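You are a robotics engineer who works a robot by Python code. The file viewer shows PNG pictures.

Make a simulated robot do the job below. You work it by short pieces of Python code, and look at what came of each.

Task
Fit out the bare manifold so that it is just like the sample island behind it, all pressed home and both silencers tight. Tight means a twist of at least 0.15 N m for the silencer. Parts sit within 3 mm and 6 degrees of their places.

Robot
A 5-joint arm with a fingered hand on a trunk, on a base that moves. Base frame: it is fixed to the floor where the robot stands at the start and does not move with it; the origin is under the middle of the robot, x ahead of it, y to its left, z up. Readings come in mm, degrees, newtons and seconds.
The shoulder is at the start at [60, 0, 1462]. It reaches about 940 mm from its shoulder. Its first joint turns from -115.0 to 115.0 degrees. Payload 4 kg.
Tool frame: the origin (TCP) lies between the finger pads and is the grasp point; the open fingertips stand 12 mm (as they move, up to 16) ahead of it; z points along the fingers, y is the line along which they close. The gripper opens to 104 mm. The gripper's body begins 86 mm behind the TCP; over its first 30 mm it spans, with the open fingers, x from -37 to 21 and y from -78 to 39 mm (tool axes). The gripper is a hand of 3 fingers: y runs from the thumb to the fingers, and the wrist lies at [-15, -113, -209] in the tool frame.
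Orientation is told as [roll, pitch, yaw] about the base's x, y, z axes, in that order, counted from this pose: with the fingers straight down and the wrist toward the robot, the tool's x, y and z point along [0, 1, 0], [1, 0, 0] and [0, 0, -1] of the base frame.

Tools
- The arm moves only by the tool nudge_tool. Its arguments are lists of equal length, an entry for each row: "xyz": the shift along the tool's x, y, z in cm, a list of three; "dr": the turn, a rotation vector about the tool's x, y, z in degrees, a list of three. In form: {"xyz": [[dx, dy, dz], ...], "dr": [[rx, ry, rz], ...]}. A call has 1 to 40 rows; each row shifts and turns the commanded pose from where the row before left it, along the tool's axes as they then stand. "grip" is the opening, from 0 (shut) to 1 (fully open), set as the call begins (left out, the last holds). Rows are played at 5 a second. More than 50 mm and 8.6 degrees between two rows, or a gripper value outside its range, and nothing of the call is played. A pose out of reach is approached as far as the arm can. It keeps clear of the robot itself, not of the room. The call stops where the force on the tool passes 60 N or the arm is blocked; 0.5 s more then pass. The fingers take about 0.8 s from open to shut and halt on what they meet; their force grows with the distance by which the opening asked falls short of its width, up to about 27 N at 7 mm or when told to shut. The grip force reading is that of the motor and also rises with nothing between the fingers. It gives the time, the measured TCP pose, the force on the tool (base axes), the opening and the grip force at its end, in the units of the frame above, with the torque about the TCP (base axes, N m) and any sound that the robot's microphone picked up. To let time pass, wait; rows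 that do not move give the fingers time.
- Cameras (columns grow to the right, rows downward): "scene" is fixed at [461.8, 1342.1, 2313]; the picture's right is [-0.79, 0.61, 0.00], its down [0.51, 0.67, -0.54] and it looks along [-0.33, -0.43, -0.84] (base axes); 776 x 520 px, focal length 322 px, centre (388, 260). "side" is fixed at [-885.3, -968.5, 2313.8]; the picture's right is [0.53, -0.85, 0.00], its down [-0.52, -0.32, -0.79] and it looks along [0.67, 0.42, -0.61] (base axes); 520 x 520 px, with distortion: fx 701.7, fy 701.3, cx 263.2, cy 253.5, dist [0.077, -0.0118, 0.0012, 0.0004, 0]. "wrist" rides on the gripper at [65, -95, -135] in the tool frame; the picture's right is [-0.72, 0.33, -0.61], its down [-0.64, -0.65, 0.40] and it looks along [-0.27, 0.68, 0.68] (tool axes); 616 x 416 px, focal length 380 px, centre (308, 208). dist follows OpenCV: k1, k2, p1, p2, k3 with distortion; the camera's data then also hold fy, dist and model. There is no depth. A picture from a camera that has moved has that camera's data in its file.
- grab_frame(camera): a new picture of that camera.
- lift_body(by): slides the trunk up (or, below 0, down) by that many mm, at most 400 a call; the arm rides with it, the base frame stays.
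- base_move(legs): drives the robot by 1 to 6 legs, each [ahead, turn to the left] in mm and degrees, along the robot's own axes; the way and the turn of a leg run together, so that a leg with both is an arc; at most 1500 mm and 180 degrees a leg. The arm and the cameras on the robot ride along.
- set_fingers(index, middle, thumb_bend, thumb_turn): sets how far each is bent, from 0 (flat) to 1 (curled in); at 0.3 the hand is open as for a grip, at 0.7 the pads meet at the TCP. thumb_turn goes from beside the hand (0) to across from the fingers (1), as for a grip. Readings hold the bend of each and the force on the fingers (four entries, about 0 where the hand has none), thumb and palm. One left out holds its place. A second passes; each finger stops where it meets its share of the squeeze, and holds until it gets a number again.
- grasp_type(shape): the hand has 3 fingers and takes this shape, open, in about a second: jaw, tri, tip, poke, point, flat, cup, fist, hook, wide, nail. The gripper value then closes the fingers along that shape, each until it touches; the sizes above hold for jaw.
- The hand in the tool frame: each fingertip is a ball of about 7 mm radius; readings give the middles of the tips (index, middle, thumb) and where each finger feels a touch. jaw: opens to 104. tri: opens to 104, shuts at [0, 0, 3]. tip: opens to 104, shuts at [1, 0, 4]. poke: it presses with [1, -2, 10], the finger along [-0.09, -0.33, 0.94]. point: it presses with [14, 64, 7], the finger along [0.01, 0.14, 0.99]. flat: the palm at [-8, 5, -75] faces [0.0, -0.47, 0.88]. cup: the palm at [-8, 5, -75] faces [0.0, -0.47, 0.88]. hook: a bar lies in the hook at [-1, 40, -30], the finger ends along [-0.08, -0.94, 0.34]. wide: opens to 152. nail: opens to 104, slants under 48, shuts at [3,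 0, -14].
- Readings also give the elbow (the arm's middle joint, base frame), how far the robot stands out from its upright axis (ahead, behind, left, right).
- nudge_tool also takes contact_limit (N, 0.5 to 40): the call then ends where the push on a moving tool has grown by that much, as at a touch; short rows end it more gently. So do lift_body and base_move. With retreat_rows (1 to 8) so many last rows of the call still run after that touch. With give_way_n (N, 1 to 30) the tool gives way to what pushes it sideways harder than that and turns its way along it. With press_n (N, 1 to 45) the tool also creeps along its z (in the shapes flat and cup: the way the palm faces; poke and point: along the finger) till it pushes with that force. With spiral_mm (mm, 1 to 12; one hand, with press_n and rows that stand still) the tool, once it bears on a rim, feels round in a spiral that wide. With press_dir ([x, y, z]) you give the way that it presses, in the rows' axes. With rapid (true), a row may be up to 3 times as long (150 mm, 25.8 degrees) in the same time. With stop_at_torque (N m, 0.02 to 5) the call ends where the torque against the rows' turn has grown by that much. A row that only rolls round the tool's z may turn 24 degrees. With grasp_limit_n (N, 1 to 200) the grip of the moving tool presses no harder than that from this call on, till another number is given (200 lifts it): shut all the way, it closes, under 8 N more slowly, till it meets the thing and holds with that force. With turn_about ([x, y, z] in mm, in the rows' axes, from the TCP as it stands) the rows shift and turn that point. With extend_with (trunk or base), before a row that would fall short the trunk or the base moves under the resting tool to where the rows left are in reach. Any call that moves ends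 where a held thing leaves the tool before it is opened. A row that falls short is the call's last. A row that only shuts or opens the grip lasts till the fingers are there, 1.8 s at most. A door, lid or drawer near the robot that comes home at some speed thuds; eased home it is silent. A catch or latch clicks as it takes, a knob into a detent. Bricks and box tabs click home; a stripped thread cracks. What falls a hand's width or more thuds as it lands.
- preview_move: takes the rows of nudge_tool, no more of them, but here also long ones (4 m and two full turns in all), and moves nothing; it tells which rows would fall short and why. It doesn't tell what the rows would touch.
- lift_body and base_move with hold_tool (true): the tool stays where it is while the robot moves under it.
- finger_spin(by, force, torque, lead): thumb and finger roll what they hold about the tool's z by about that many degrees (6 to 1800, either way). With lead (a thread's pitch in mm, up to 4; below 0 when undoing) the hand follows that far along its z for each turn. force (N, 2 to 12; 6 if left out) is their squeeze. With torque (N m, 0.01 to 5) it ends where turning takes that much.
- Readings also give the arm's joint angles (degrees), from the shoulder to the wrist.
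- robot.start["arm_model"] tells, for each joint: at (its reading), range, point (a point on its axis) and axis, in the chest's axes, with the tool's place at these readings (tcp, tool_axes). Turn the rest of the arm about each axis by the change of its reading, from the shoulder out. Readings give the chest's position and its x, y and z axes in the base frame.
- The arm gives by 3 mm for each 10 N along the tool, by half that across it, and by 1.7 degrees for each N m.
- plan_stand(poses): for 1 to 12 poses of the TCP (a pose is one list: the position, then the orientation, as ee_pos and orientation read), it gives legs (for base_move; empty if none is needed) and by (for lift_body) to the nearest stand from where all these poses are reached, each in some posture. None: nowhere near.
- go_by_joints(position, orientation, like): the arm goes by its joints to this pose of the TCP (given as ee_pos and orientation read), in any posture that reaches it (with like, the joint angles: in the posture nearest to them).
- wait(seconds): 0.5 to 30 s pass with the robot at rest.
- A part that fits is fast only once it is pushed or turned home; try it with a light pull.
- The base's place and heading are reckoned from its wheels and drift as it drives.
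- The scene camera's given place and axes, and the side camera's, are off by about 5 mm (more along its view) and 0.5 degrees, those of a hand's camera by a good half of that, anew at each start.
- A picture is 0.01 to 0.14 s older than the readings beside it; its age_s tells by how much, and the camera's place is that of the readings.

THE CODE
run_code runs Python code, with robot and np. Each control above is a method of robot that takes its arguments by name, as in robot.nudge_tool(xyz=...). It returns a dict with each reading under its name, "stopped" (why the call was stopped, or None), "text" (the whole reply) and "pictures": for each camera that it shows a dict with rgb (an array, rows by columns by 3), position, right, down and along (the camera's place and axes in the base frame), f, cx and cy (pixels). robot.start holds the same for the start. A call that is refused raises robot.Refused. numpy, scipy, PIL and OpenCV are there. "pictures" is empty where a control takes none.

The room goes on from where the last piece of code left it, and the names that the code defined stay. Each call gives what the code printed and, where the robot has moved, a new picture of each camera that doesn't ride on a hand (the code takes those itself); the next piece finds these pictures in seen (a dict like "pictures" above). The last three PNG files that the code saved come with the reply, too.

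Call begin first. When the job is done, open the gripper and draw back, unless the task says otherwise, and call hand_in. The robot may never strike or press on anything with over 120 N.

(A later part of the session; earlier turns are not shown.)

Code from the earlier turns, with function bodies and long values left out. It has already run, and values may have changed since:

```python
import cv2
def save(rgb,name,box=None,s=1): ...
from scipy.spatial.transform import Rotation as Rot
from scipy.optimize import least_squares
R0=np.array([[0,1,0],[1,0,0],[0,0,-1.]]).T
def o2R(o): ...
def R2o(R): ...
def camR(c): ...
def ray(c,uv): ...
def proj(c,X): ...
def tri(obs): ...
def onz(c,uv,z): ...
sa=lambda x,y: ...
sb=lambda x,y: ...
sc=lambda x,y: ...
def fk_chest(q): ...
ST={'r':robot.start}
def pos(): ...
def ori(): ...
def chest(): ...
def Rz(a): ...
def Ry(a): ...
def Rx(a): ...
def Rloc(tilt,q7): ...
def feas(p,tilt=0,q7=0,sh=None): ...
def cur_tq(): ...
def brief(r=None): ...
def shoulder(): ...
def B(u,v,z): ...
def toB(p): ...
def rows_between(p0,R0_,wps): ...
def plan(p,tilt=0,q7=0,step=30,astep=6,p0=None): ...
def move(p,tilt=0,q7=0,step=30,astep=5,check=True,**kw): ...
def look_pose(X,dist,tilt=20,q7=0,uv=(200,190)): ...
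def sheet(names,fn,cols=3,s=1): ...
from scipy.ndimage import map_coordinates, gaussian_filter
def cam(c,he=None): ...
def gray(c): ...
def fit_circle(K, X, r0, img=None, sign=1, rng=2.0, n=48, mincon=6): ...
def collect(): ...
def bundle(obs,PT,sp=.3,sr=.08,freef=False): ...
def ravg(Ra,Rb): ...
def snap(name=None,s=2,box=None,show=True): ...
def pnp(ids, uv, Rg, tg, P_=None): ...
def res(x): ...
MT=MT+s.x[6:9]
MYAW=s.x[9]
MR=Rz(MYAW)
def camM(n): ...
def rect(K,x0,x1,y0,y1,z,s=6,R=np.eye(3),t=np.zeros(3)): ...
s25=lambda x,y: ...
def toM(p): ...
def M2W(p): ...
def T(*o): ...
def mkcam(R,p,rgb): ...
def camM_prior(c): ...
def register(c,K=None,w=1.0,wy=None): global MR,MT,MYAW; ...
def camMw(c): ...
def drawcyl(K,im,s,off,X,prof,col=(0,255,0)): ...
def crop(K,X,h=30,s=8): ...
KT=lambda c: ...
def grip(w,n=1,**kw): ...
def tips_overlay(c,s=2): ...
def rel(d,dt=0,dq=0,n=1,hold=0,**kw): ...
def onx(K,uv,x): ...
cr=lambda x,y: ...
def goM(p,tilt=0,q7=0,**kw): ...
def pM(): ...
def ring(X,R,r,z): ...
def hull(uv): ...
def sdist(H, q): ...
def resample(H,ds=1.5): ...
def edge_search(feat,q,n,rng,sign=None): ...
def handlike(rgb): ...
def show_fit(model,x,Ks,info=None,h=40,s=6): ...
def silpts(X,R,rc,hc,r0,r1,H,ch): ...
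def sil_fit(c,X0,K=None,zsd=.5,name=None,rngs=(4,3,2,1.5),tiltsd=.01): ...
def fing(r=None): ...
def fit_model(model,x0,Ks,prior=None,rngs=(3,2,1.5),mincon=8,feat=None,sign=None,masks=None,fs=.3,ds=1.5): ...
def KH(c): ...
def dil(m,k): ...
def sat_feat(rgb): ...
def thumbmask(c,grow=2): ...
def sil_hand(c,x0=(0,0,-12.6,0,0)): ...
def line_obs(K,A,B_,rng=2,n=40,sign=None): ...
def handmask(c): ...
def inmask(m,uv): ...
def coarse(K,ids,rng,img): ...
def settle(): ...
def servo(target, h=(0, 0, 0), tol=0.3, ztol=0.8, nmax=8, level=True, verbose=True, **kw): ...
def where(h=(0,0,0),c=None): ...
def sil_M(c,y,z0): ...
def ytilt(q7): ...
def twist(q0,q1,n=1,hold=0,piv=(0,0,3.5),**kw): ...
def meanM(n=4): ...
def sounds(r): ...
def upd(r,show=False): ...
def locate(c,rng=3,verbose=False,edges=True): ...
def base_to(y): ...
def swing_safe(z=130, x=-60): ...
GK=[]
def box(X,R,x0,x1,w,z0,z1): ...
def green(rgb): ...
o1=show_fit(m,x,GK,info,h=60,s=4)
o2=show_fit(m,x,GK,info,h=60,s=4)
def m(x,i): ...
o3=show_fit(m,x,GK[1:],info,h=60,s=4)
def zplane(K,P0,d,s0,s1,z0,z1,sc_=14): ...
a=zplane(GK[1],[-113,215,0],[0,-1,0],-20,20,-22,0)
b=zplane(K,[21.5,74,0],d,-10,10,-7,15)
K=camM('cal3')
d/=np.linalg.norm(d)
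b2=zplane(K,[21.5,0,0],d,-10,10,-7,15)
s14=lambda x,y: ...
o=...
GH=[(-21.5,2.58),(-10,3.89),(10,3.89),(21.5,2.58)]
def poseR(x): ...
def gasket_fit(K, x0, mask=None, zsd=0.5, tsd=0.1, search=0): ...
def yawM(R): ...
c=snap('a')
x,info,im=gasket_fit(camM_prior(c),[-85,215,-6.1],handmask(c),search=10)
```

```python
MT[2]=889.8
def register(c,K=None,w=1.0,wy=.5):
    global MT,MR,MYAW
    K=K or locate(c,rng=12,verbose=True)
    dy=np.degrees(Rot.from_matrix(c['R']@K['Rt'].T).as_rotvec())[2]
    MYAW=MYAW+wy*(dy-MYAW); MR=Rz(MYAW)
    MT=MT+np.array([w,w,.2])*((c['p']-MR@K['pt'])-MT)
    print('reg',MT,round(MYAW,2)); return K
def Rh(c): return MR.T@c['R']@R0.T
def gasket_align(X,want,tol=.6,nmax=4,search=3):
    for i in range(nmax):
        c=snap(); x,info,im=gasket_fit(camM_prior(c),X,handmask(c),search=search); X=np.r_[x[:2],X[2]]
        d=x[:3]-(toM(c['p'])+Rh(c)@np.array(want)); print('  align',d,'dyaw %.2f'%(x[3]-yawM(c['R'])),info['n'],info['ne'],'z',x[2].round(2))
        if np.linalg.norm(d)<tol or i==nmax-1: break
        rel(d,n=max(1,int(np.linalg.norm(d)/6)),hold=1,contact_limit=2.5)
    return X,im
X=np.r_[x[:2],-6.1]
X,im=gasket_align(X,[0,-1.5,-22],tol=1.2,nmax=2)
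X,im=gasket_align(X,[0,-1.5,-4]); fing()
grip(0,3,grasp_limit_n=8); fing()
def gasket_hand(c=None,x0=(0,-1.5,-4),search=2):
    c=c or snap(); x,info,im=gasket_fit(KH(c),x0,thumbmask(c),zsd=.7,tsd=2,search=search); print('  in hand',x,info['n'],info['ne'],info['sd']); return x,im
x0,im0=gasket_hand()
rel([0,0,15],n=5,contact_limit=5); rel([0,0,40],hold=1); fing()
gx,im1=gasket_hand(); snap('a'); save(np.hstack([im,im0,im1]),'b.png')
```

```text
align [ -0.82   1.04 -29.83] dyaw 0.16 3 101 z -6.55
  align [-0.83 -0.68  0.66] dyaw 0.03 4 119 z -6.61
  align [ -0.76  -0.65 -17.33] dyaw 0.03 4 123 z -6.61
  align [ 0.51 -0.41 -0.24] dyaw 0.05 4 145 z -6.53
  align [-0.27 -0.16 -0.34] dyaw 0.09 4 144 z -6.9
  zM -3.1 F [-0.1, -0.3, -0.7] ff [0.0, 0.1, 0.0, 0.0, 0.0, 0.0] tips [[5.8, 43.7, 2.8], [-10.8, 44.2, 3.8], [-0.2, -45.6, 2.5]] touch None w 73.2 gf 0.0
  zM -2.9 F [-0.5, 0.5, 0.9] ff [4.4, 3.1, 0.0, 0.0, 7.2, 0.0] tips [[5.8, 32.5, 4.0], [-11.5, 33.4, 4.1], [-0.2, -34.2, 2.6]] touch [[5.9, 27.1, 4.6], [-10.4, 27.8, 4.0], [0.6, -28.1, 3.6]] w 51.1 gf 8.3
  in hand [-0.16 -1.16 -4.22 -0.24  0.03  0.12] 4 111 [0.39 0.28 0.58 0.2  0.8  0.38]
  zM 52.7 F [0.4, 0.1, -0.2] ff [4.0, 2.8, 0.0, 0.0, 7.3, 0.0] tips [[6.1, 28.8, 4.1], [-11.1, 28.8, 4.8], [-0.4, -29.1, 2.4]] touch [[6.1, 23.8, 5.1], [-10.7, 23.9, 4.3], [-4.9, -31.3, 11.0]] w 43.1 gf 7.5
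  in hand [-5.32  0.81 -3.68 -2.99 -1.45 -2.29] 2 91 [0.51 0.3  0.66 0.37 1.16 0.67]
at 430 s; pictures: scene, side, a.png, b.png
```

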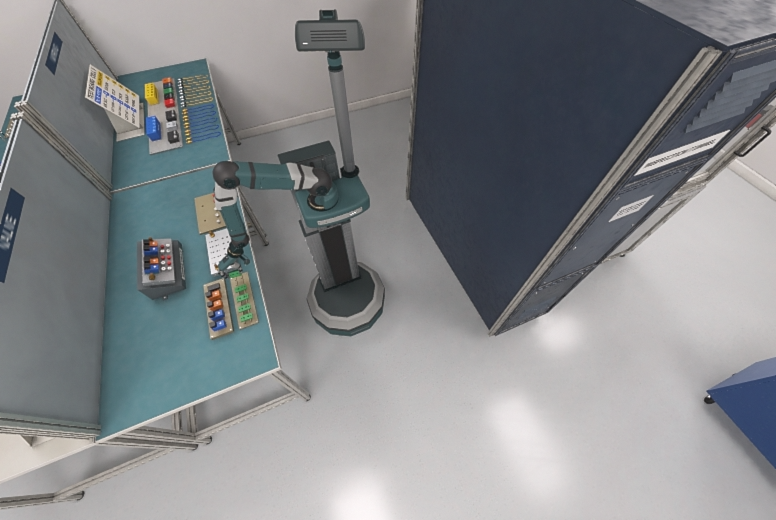

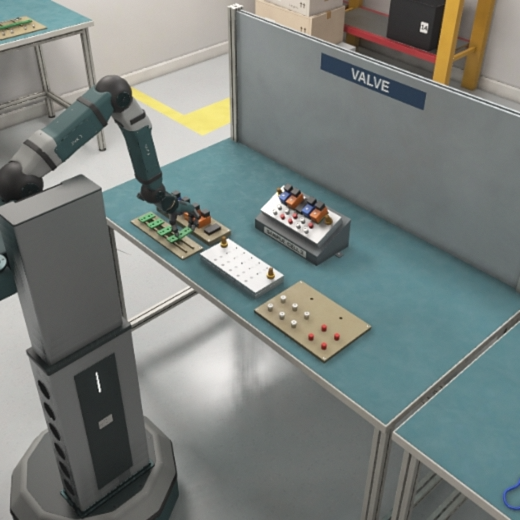

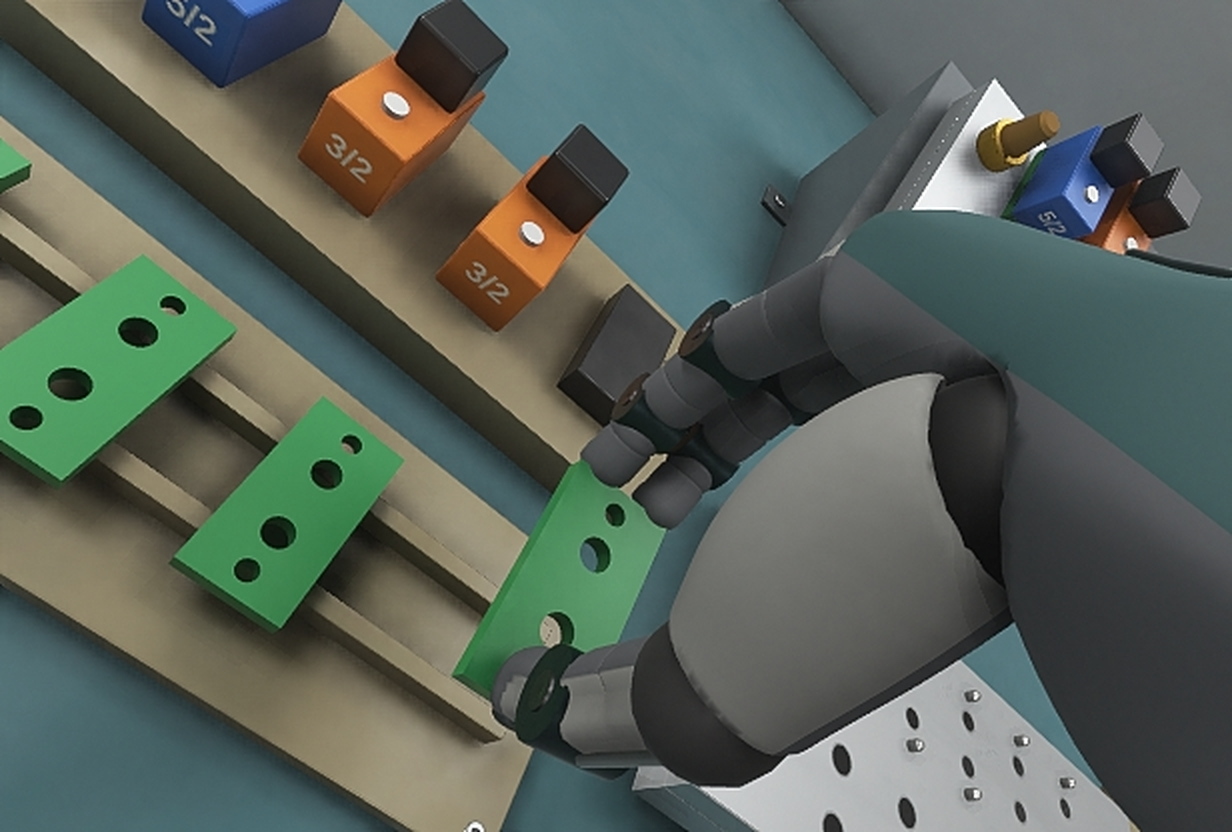

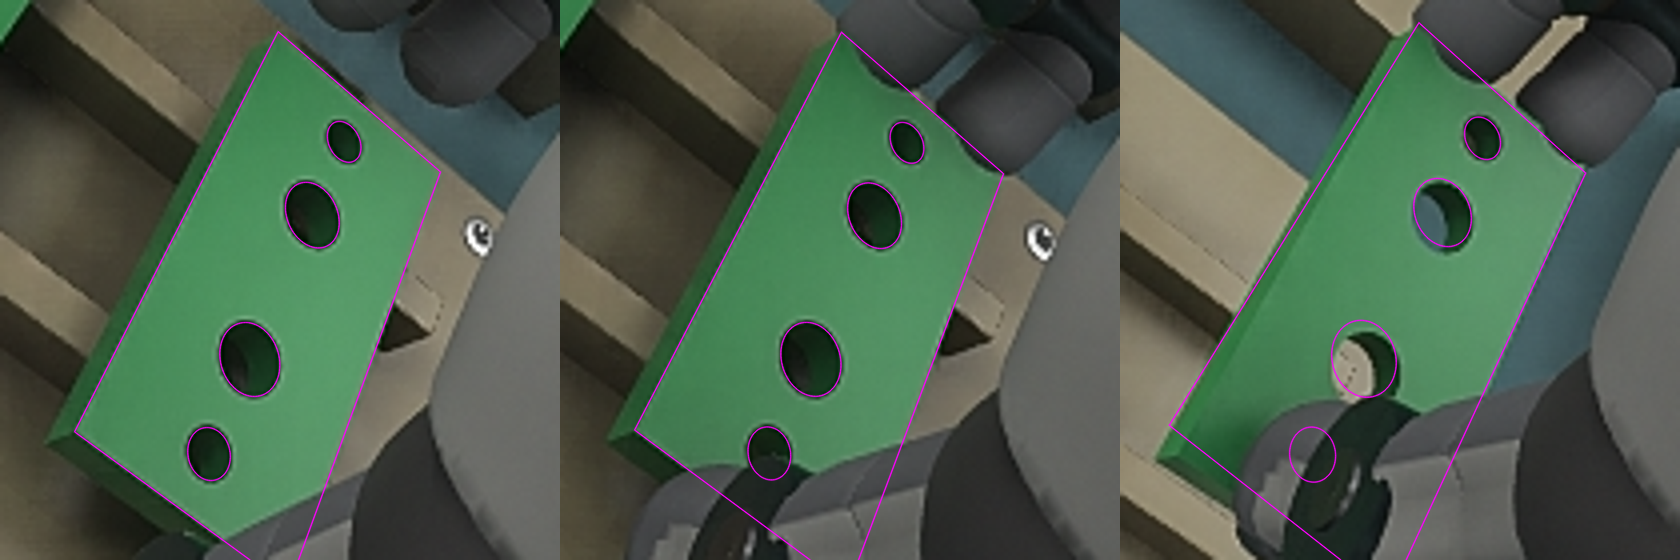

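```python
c=snap(); x,info,im=gasket_fit(KH(c),[-4,0,-7,-2,0,-7],thumbmask(c),zsd=3,tsd=8,search=2); print(x,info)
rel([3,0,-40],n=5,hold=1); fing()
r=rel([0,0,-15],n=10,contact_limit=2); fing()
c=snap('a'); x,info,im2=gasket_fit(KH(c),x,thumbmask(c),zsd=3,tsd=8,search=2); print(x,info); save(np.hstack([im,im2]),'b.png')
```

```text
[-7.06  1.38 -1.98 -1.97 -4.92 -3.41] {'n': 2, 'ne': 114, 'rms': 0.25035771687985864, 'sd': array([1.07, 0.72, 1.64, 0.32, 2.2 , 1.12])}
  zM 12.6 F [0.6, 0.1, -0.2] ff [4.5, 2.4, 0.0, 0.1, 7.4, 0.0] tips [[6.1, 28.8, 4.1], [-11.1, 28.8, 4.8], [1.0, -30.0, 2.9]] touch [[5.4, 24.2, 5.0], [-10.7, 24.6, 4.0], [-3.3, -31.6, 11.1]] w 43.2 gf 7.9
STOPPED stopped in row 9: the force on the tool changed by as much as was asked; the commanded pose now lies on the row's line, as far along as the tool got
  zM 4.7 F [0.0, -0.7, 1.1] ff [4.5, 2.4, 0.0, 0.0, 7.7, 0.0] tips [[6.4, 28.3, 4.1], [-11.1, 28.8, 4.8], [1.0, -30.0, 2.9]] touch [[6.0, 24.1, 3.9], [-11.0, 23.2, 4.6], [-3.8, -31.9, 11.4]] w 43.5 gf 7.9
[-10.92   3.83   3.64  -3.54  -7.05   0.85] {'n': 2, 'ne': 102, 'rms': 0.017538846772535026, 'sd': array([0.66, 0.49, 1.04, 0.27, 2.11, 0.71])}
at 434 s; pictures: scene, side, a.png, b.png
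```

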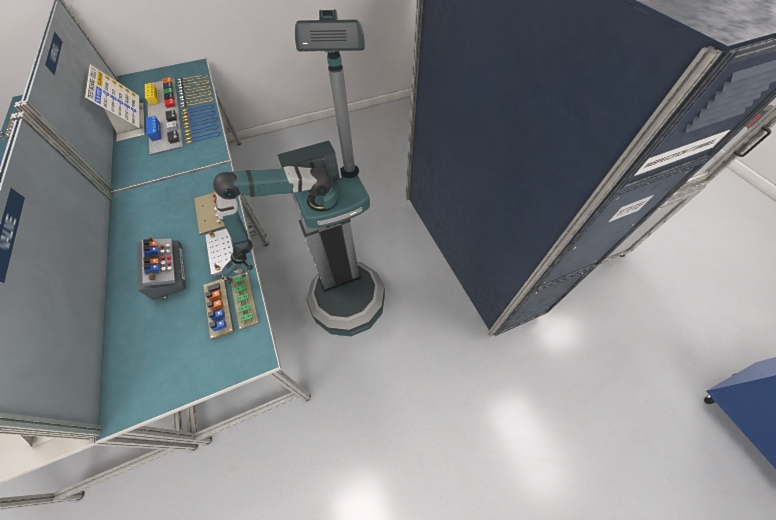

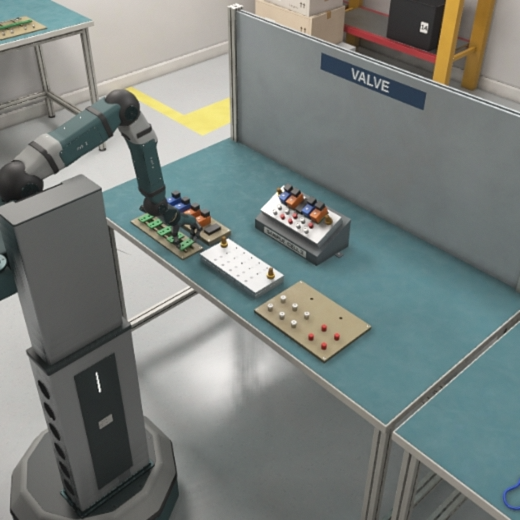

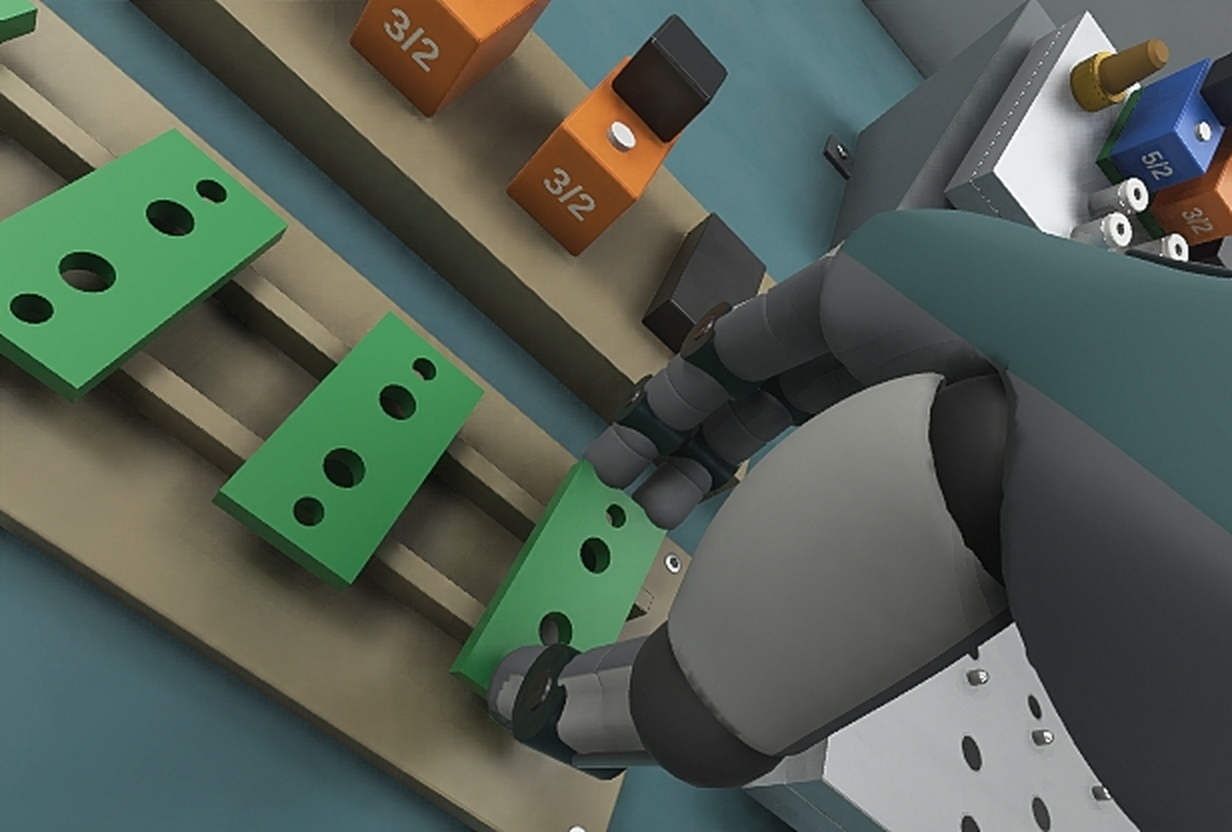

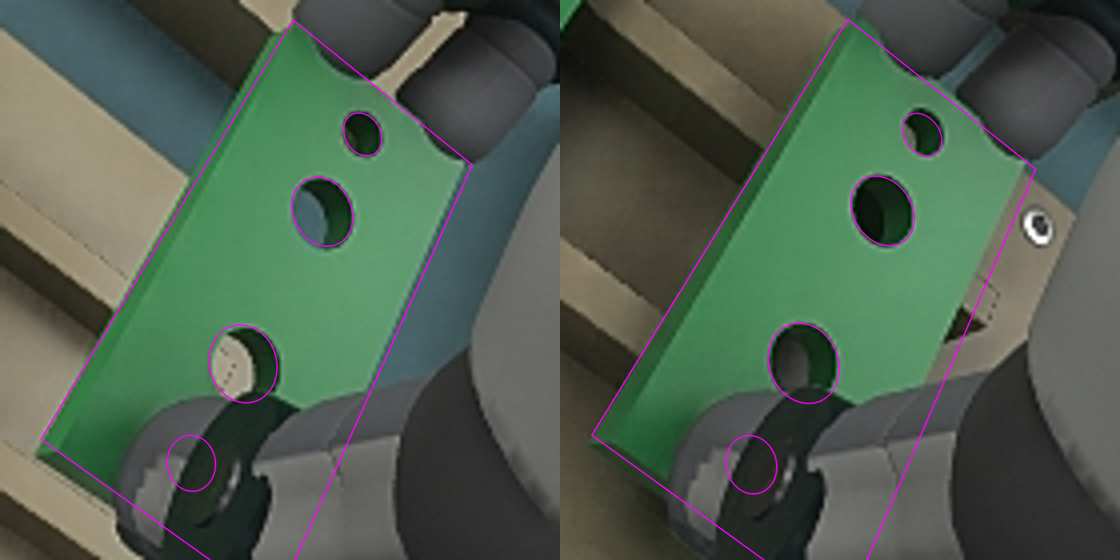

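```python
rel([0,0,-1.5],n=2,contact_limit=3); fing()
grip(56,3); fing(); grip(76,3); fing()
rel([0,0,20],n=2,hold=1)
c=snap('a'); x,info,im=gasket_fit(camM_prior(c),[-87,216,-6.5],handmask(c),search=8); print(x,info,'tcp',toM(c['p']),yawM(c['R'])); save(im,'b.png')
```

```text
zM 4.6 F [-0.2, 0.9, 3.0] ff [4.4, 2.3, 0.0, 0.1, 8.2, 0.0] tips [[6.4, 28.3, 4.1], [-11.1, 28.8, 4.8], [-0.2, -30.8, 2.5]] touch [[5.8, 23.8, 4.3], [-11.5, 24.5, 5.2], [-3.6, -31.2, 10.8]] w 42.8 gf 7.5
  zM 1.5 F [0.8, -0.3, 0.9] ff [0.1, 0.0, 0.0, 0.0, 0.1, 0.0] tips [[6.7, 34.3, 4.6], [-11.5, 34.7, 3.3], [0.3, -36.6, 2.6]] touch None w 55.2 gf 0.1
  zM 1.5 F [-0.1, 0.2, 0.1] ff [0.1, 0.0, 0.0, 0.1, 0.1, 0.0] tips [[6.3, 44.6, 4.0], [-11.0, 44.4, 3.6], [-0.2, -45.5, 3.4]] touch None w 75.7 gf 0.0
[-85.22 215.86  -6.32   0.19  -0.    -0.01] {'n': 3, 'ne': 98, 'rms': 0.013134776229592747, 'sd': array([0.15, 0.12, 0.28, 0.13, 0.1 , 0.1 ])} tcp [-82.39 217.24  21.13] -0.24883292746747263
at 438 s; pictures: scene, side, a.png, b.png
```

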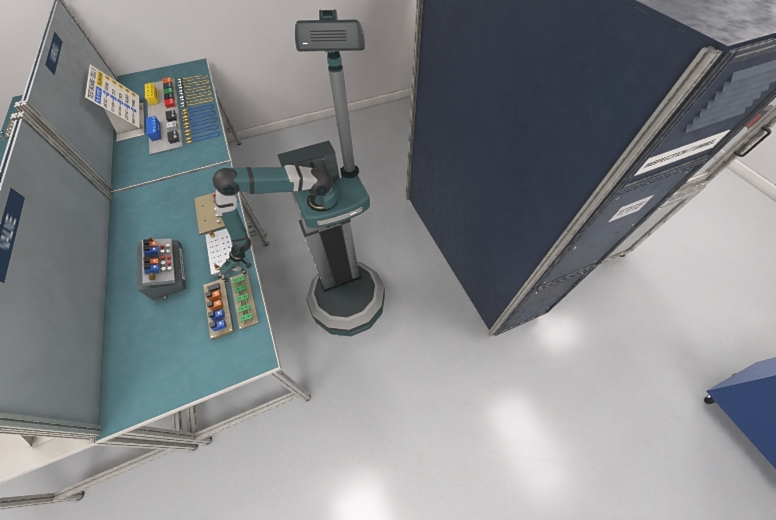

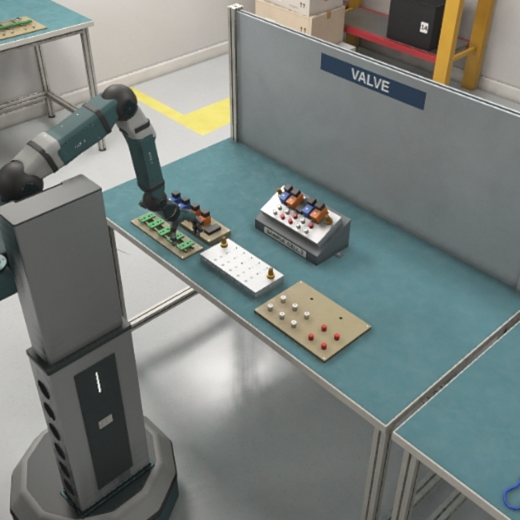

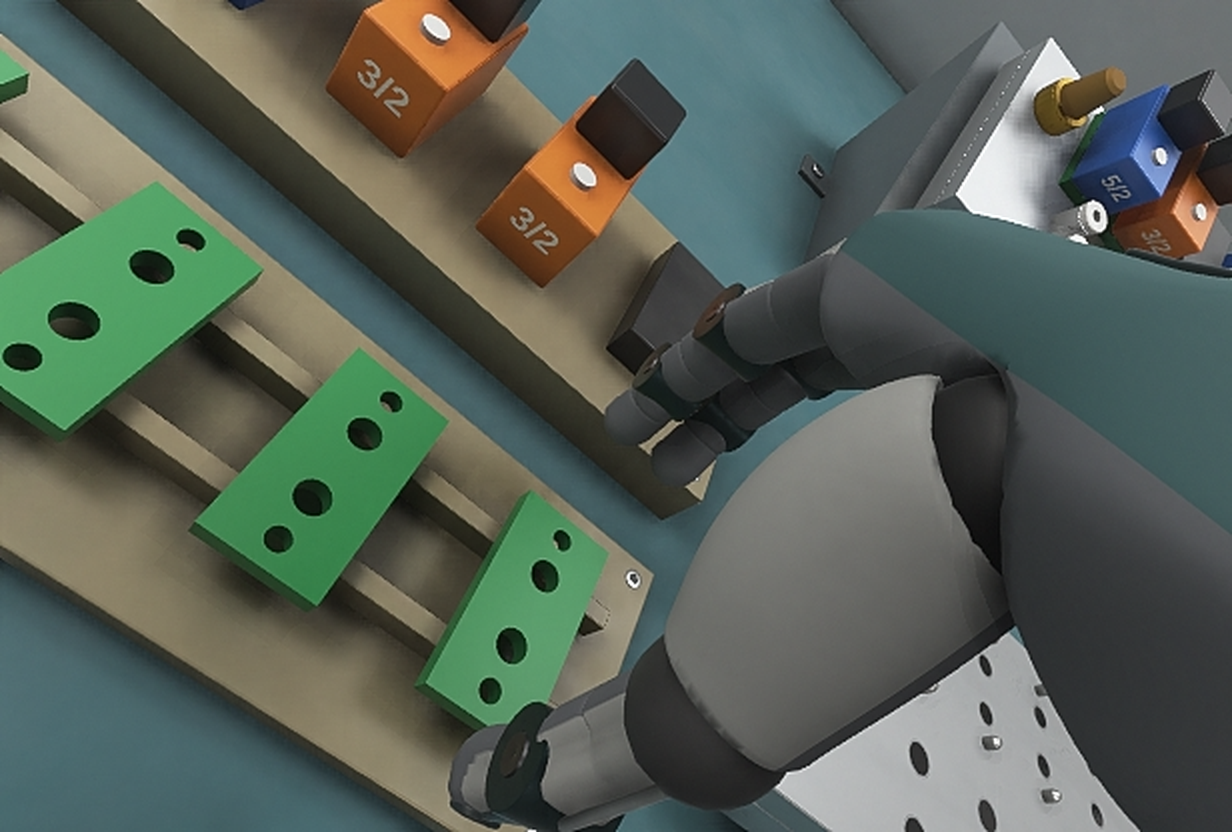

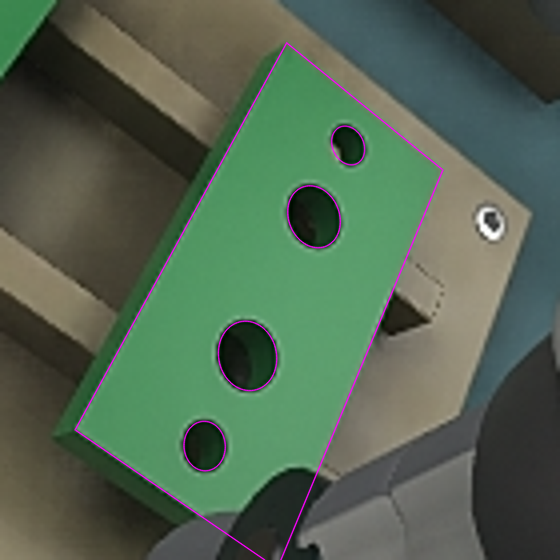

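```python
X=np.r_[x[:2],-6.3]
X,im=gasket_align(X,[0,-1.5,-1.0],nmax=5); fing()
grip(0,4,grasp_limit_n=6); fing()
gx,im0=gasket_hand(x0=(0,-1.5,-1))
rel([0,0,4],n=2,hold=1); fing(); gx,im1=gasket_hand(x0=(0,-1.5,-1))
upd(robot.wait(seconds=6)); fing(); gx,im2=gasket_hand(x0=(0,-1.5,-1))
save(np.hstack([im0,im1,im2]),'b.png')
```

```text
align [ -2.87   0.14 -26.39] dyaw 0.43 3 100 z -6.25
  align [-0.82 -0.83  0.2 ] dyaw 0.30 4 142 z -6.82
  align [-0.3   0.19 -0.45] dyaw 0.37 4 146 z -6.75
  zM -5.5 F [0.2, 0.1, 0.3] ff [0.0, 0.1, 0.0, 0.0, 0.0, 0.0] tips [[6.3, 44.6, 4.0], [-11.0, 44.4, 3.6], [-0.2, -45.5, 3.4]] touch None w 75.7 gf 0.2
  zM -5.6 F [0.5, -0.2, 0.6] ff [3.8, 2.3, 0.0, 0.0, 6.1, 0.1] tips [[7.0, 32.3, 4.0], [-10.9, 32.9, 4.6], [0.7, -34.7, 3.3]] touch [[6.5, 27.0, 4.7], [-11.5, 26.5, 4.7], [0.5, -29.5, 3.0]] w 51.3 gf 5.8
  in hand [-0.66 -1.26 -0.96  0.33 -0.82  0.48] 3 117 [0.41 0.29 0.59 0.2  0.76 0.37]
  zM -0.8 F [0.4, -0.1, -0.1] ff [3.8, 2.2, 0.1, 0.1, 6.1, 0.0] tips [[7.0, 32.3, 4.0], [-10.9, 32.9, 4.6], [0.7, -34.7, 3.3]] touch [[5.9, 26.8, 3.4], [-10.7, 27.0, 4.0], [0.6, -29.0, 2.5]] w 51.2 gf 5.7
  in hand [-0.75 -1.2  -0.9   0.34 -1.1   0.49] 3 112 [0.42 0.3  0.6  0.2  0.77 0.37]
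  zM -1.0 F [-0.8, 0.5, 0.2] ff [3.6, 2.0, 0.0, 0.0, 5.7, 0.0] tips [[7.0, 32.3, 4.0], [-10.5, 32.1, 3.9], [0.7, -34.7, 3.3]] touch [[6.6, 26.8, 4.1], [-11.4, 27.1, 3.5], [0.4, -29.0, 3.2]] w 51.2 gf 6.0
  in hand [-1.24 -0.92 -1.    0.07 -1.11  0.06] 3 107 [0.42 0.3  0.6  0.2  0.79 0.38]
at 449 s; pictures: scene, side, b.png
```

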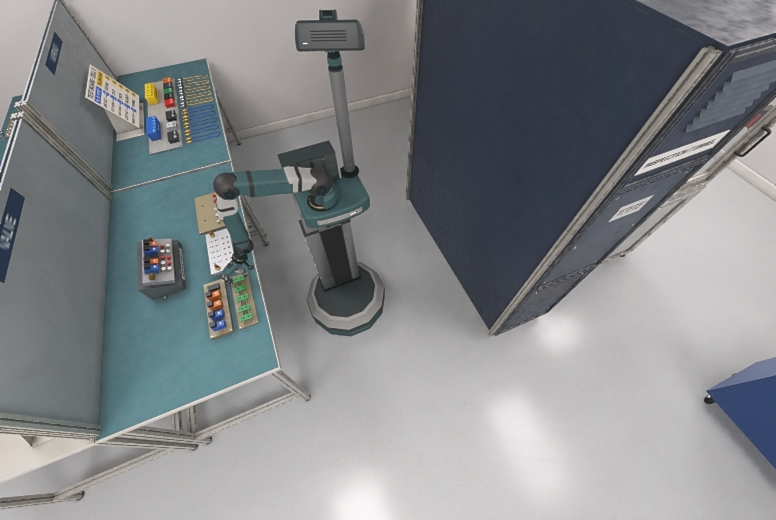

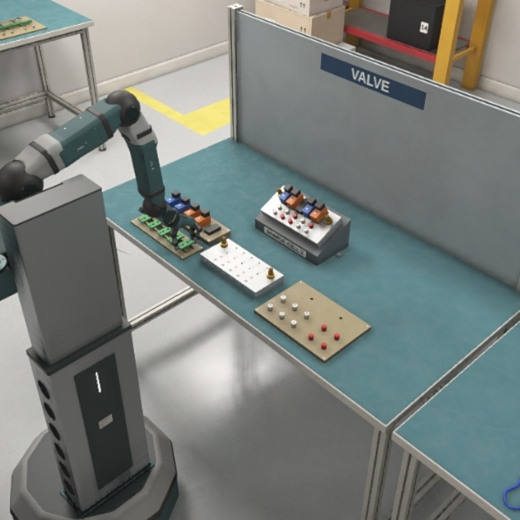

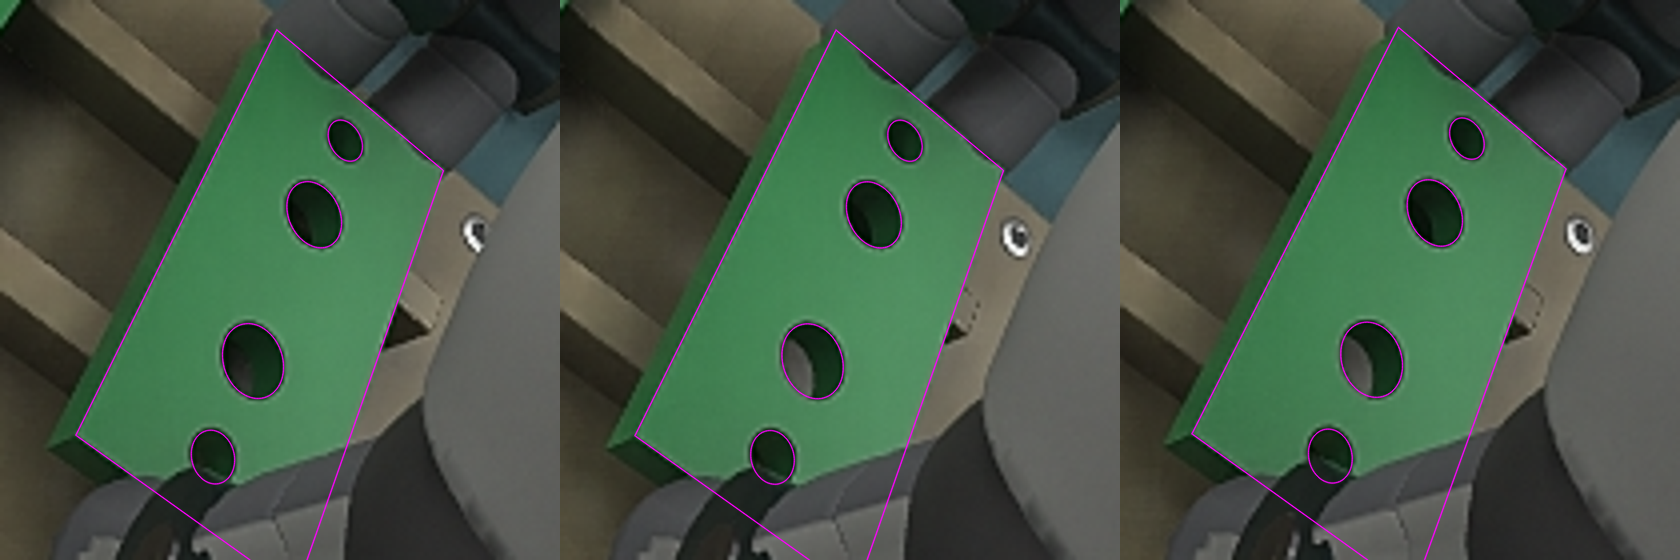

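```python
SY={1:74,2:37,3:0,4:-37,5:-74}
def carry_to(y,z=75):
    rel([0,0,z-pM()[2]],n=5); goM([0,toM(shoulder())[1]+15,z],step=15); base_to(y-15)
    c=snap(); K=locate(c,rng=14,verbose=True); register(c,K); return c,K
c,K=carry_to(SY[5]+1); fing(); gx,im=gasket_hand(c,x0=gx[:3])
goM([1,SY[5]+1,35],step=15); settle(); c=snap('a'); K=locate(c,verbose=True); gx,im=gasket_hand(c,x0=gx[:3]); save(im,'b.png')
```

```text
base: shoulder [-595.65  -91.6   452.63] heading 90.15
loc n 8 1 rms 0.067 tcpM [  2.68 -77.73  74.5 ] sd [0.1  0.08 0.09] ori [ 0.11 -0.17 -0.26] vs read [-0.16 -0.29  0.02]
reg [622.29  15.71 889.8 ] -15.68
  zM 74.5 F [0.2, 1.1, 0.9] ff [4.1, 1.6, 0.0, 0.0, 5.7, 0.0] tips [[7.0, 32.3, 4.0], [-10.7, 32.9, 3.9], [0.9, -34.7, 2.8]] touch [[6.3, 27.3, 3.8], [-9.8, 26.9, 4.5], [0.9, -29.1, 3.6]] w 51.0 gf 6.0
  in hand [-1.66  0.22 -0.55 -1.17 -2.13 -0.7 ] 2 105 [0.48 0.31 0.66 0.29 1.1  0.62]
loc n 8 1 rms 0.051 tcpM [  1.52 -72.92  35.18] sd [0.04 0.03 0.09] ori [ 0.11 -0.16  0.21] vs read [-0.73 -1.51  0.06]
  in hand [-1.37  0.44 -0.33 -2.08 -2.43  0.68] 1 108 [0.48 0.3  0.65 0.28 1.09 0.56]
at 456 s; pictures: scene, side, a.png, b.png
```

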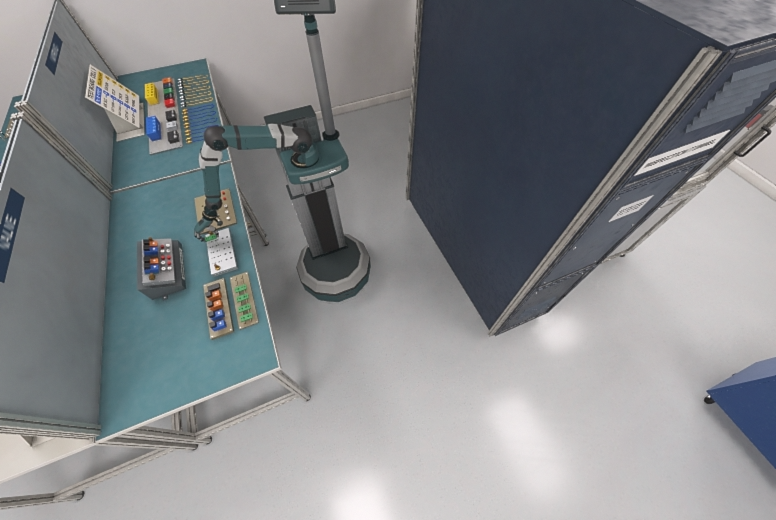

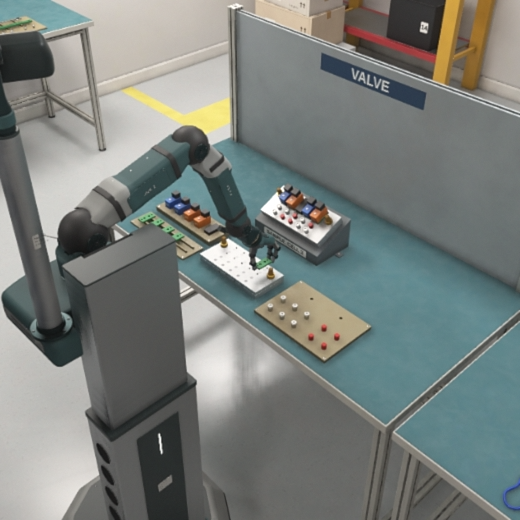

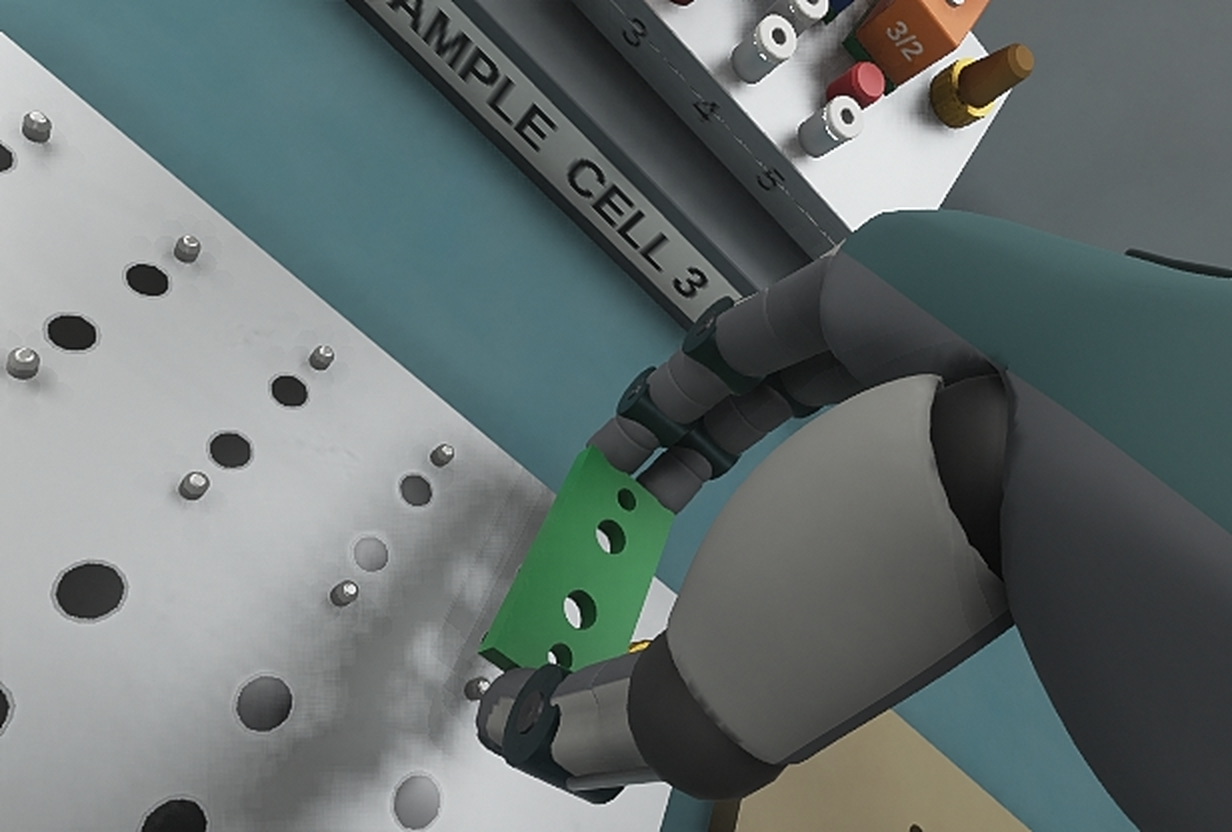

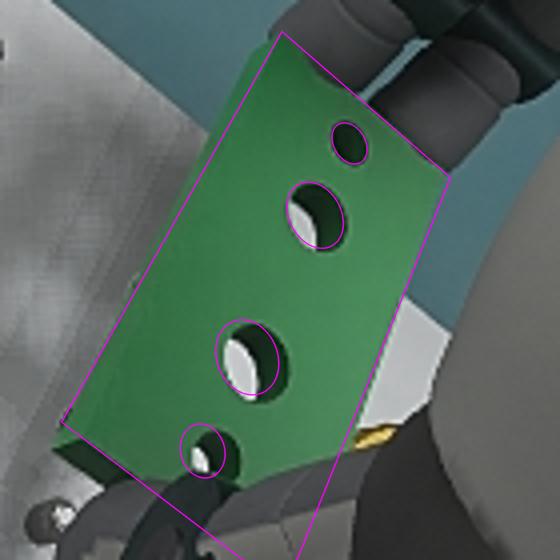

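```python
def fit2(model,x0,K,prior=None,rngs=(4,2.5,1.5,1.5),mask=None,fs=.3):
    # model(x) -> list of (list of point sets, feature image, sign, min contrast, weight)
    x=np.array(x0,float)
    for rng in rngs:
        data=[]
        for gi,(g,F,sg,mc,w) in enumerate(model(x)):
            Hs=[hull(proj(K,P_)) for P_ in g]
            for hi,H in enumerate(Hs):
                q=resample(H,1.5); n=sdist(H,q)[1]; ok0=np.ones(len(q),bool)
                for hj,H2 in enumerate(Hs):
                    if hj!=hi: ok0&=sdist(H2,q)[0]>1.5
                e,con,ok=edge_search(F,q,n,rng,sg); ok&=ok0&(con>mc)
                if mask is not None: ok&=~inmask(mask,q)
                if ok.any(): data.append((gi,hi,e[ok],w))
        sc_=max(fs,rng/3)if rng>1.6 else fs
        def raw(x):
            ms=model(x); return [sdist(hull(proj(K,ms[gi][0][hi])),e)[0] for gi,hi,e,w in data]
        W=np.concatenate([np.full(len(d[2]),d[3]) for d in data])
        def res(x):
            r=np.concatenate(raw(x))/sc_; r=np.sign(r)*np.sqrt(np.log1p(r*r))*.6*W
            return r if prior is None else np.r_[r,prior(x)]
        def jac(x):
            r0=res(x); return np.array([(res(x+1e-3*np.eye(len(x))[k])-r0)/1e-3 for k in range(len(x))]).T
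        s=least_squares(res,x,jac=jac,max_nfev=20); x=s.x
    r=np.concatenate(raw(x))
    return x,{'data':data,'mad':round(float(np.median(abs(r))),2),'n':len(r),'sd':np.sqrt(np.diag(np.linalg.pinv(s.jac.T@s.jac)))}
def show2(model,x,K,info,h=70,s=4):
    gs=model(x); im,off=crop(K,np.vstack(gs[0][0]).mean(0),h,s)
    for g in gs:
        for P_ in g[0]: cv2.polylines(im,[np.round(((hull(proj(K,P_))+.5-off)*s-.5)*16).astype(np.int32)],True,(255,255,0),1,cv2.LINE_AA,4)
    for gi,hi,e,w in info['data']:
        for p_ in e: cv2.circle(im,tuple(np.round((p_+.5-off)*s-.5).astype(int)),1,(255,0,255),-1)
    return im
def gasket_fit(K,x0,mask=None,zsd=.5,tsd=.1,search=0,xprior=None):
    x=np.array(list(x0)+[0]*(6-len(x0)),float); x00=x.copy(); img=green(K['rgb'])
    if search:
        th=np.linspace(0,2*np.pi,10,endpoint=False); rg=np.c_[np.cos(th),np.sin(th),0*th]; best=None
        Pi=np.vstack([[a,0,0]+rg*r*.5 for a,r in GH])@poseR(x).T+x[:3]; Po=np.vstack([[a,0,0]+rg*(r+1.5) for a,r in GH])@poseR(x).T+x[:3]
        for dx in np.arange(-search,search+.1,1):
            for dy in np.arange(-search,search+.1,1):
                a,b=[map_coordinates(img,proj(K,P_+[dx,dy,0]).T[::-1],order=1,mode='nearest').mean() for P_ in(Po,Pi)]
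                if best is None or a-b>best[0]: best=(a-b,dx,dy)
        x[:2]+=best[1:]
    def m(x):
        R=poseR(x); return [([box(x[:3],R,-28,28,28,-6,0)],img,-1,3,.6)]+[([ring(x[:3]+R@[a,0,0],R,r+.03,0)],img,1,4,1.) for a,r in GH]
    x,info=fit2(m,x,K,prior=lambda x:np.r_[(x[2]-x00[2])/zsd,x[4:]/tsd],mask=mask); info['ne']=info['mad']
    return x,info,show2(m,x,K,info)
def gasket_hand(c=None,x0=(0,-1.5,-1),search=2):
    c=c or snap(); x,info,im=gasket_fit(KH(c),[x0[0],x0[1],-1],thumbmask(c),zsd=.4,tsd=1.5,search=search); print('  in hand',x,info['n'],info['mad'],info['sd']); return x,im
gx,im=gasket_hand(c,gx); 
x,info,im2=gasket_fit(GK[0],[-85,215,-6.1],zsd=3,tsd=3); print(x,info['mad'])
x,info,im3=gasket_fit(GK[3],[-85,215,-6.1],zsd=3,tsd=3); print(x,info['mad'])
save(np.hstack([im,im2,im3]),'b.png')
```

```text
in hand [-0.41 -0.99 -1.39  0.35 -0.2   0.8 ] 270 0.19 [0.2  0.13 0.29 0.15 0.52 0.25]
[-85.01 215.02  -7.01   0.03   2.55  -0.18] 0.1
[-83.62 215.93 -11.04  -0.49   4.3   -3.17] 0.1
at 456 s; pictures: b.png
```

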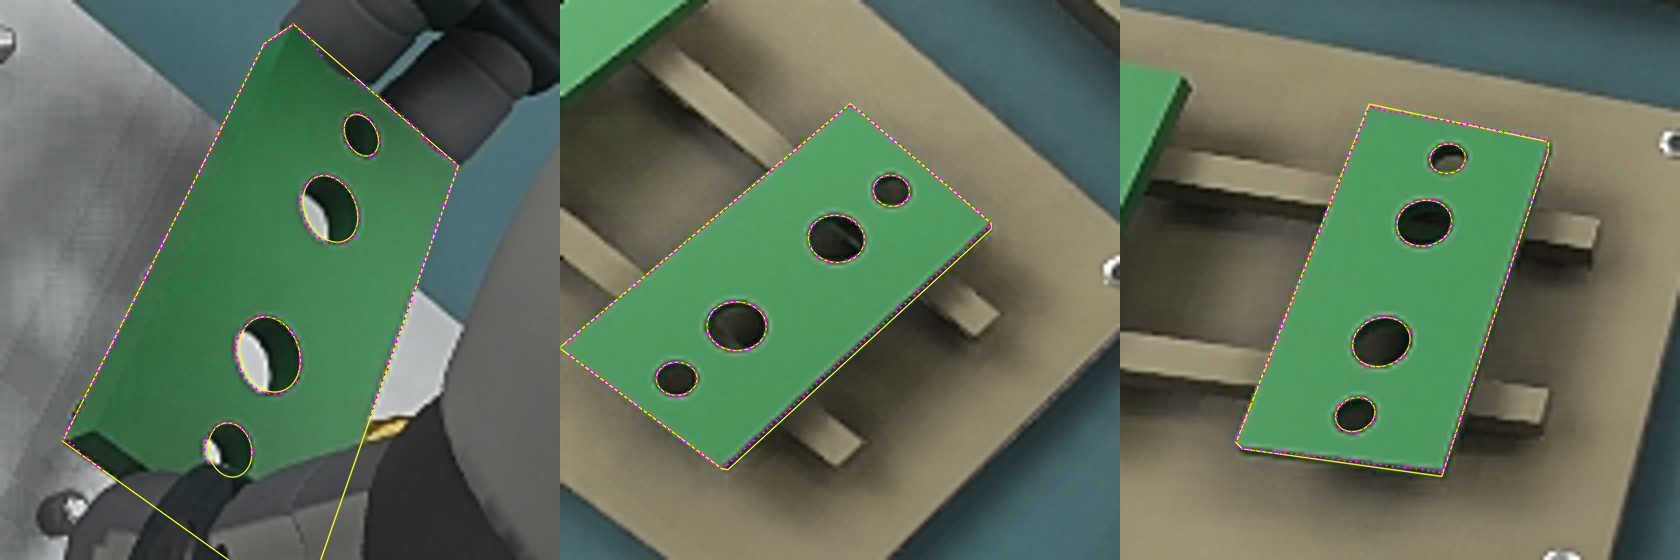

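```python
def gasket_over(y,gx):
    gx,im=gasket_hand(None,gx); h=gx[:3]+poseR(gx)@[0,0,-6]
    c,K=servo([0,y,16],h,tol=.6,ztol=1.5,verbose=False) if pM()[2]<30 else (None,None)
    if c is None:
        rel([0,0,21-pM()[2]],n=3,hold=1,contact_limit=3); c,K=servo([0,y,14],h,tol=.6,ztol=1.5,verbose=False,contact_limit=3)
    gx,im=gasket_hand(c,gx); h=gx[:3]+poseR(gx)@[0,0,-6]
    yaw=R2o(K['Rt'])[2]+gx[3]; print('  yaw on manifold %.2f'%yaw)
    if abs(yaw)>.8: rel([0,0,0],dq=yaw/.85,hold=1)
    c,K=servo([0,y,7],h,tol=.3,ztol=.7,level=False,contact_limit=3)
    for i in range(4):
        r=rel([0,0,-1],contact_limit=2); settle(); p=where(h)
        if r['stopped'] or ST['r']['mean force'][2]>.8: break
    c=snap(); K=locate(c); gx,im=gasket_hand(c,gx); print('  gasket at',K['pt']+K['Rh']@(gx[:3]+poseR(gx)@[0,0,-6]),'yaw %.2f'%(R2o(K['Rt'])[2]+gx[3])); fing()
    return gx,im
gx,im=gasket_over(SY[5],gx); snap('a')
```

```text
in hand [-0.44 -0.98 -1.35  0.31 -0.23  0.88] 271 0.19 [0.21 0.13 0.3  0.15 0.52 0.25]
  in hand [-0.66 -0.97 -1.45 -0.46  0.92  0.84] 264 0.2 [0.21 0.13 0.3  0.16 0.53 0.26]
  yaw on manifold -0.26
  servo 0 err [ 0.3  -0.01 -5.93] ori [ 0.11 -0.18  0.2 ] n 9 1 sd [0.03 0.02 0.06]
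  servo 1 err [ 0.   -0.74 -0.44] ori [ 0.18 -0.12  0.23] n 8 1 sd [0.03 0.02 0.07]
  servo 2 err [ 0.35  0.27 -0.27] ori [ 0.1  -0.16  0.17] n 8 1 sd [0.03 0.02 0.08]
  servo 3 err [0.09 0.28 0.2 ] ori [ 0.13 -0.17  0.18] n 8 1 sd [0.03 0.01 0.08]
  at [  0.02 -74.26   5.72] F [ 0.09 -0.7  -0.5 ] M [0.0, 0.01, -0.01] ff [3.5, 2.2, 0.1, 0.0, 5.7, 0.0] w 50.2 n 8 
STOPPED stopped in row 1: the force on the tool changed by as much as was asked; the commanded pose now lies on the row's line, as far along as the tool got
  at [  0.28 -74.32   5.52] F [-0.33  0.43  0.6 ] M [-0.03, -0.02, 0.0] ff [3.9, 3.0, 0.0, 0.1, 6.2, 0.0] w 50.3 n 8 
  in hand [-0.59 -1.34 -1.4   0.14  0.66  1.09] 274 0.19 [0.21 0.13 0.3  0.15 0.49 0.25]
  gasket at [  0.32 -74.72   5.57] yaw 0.33
  zM 12.4 F [-0.2, 0.5, 0.6] ff [3.9, 3.0, 0.0, 0.1, 6.2, 0.0] tips [[7.0, 32.3, 4.0], [-11.7, 32.1, 4.8], [-0.4, -35.0, 4.0]] touch [[6.6, 26.7, 3.9], [-10.7, 28.2, 6.6], [0.2, -28.7, 3.1]] w 50.3 gf 6.3
at 462 s; pictures: scene, side, a.png
```

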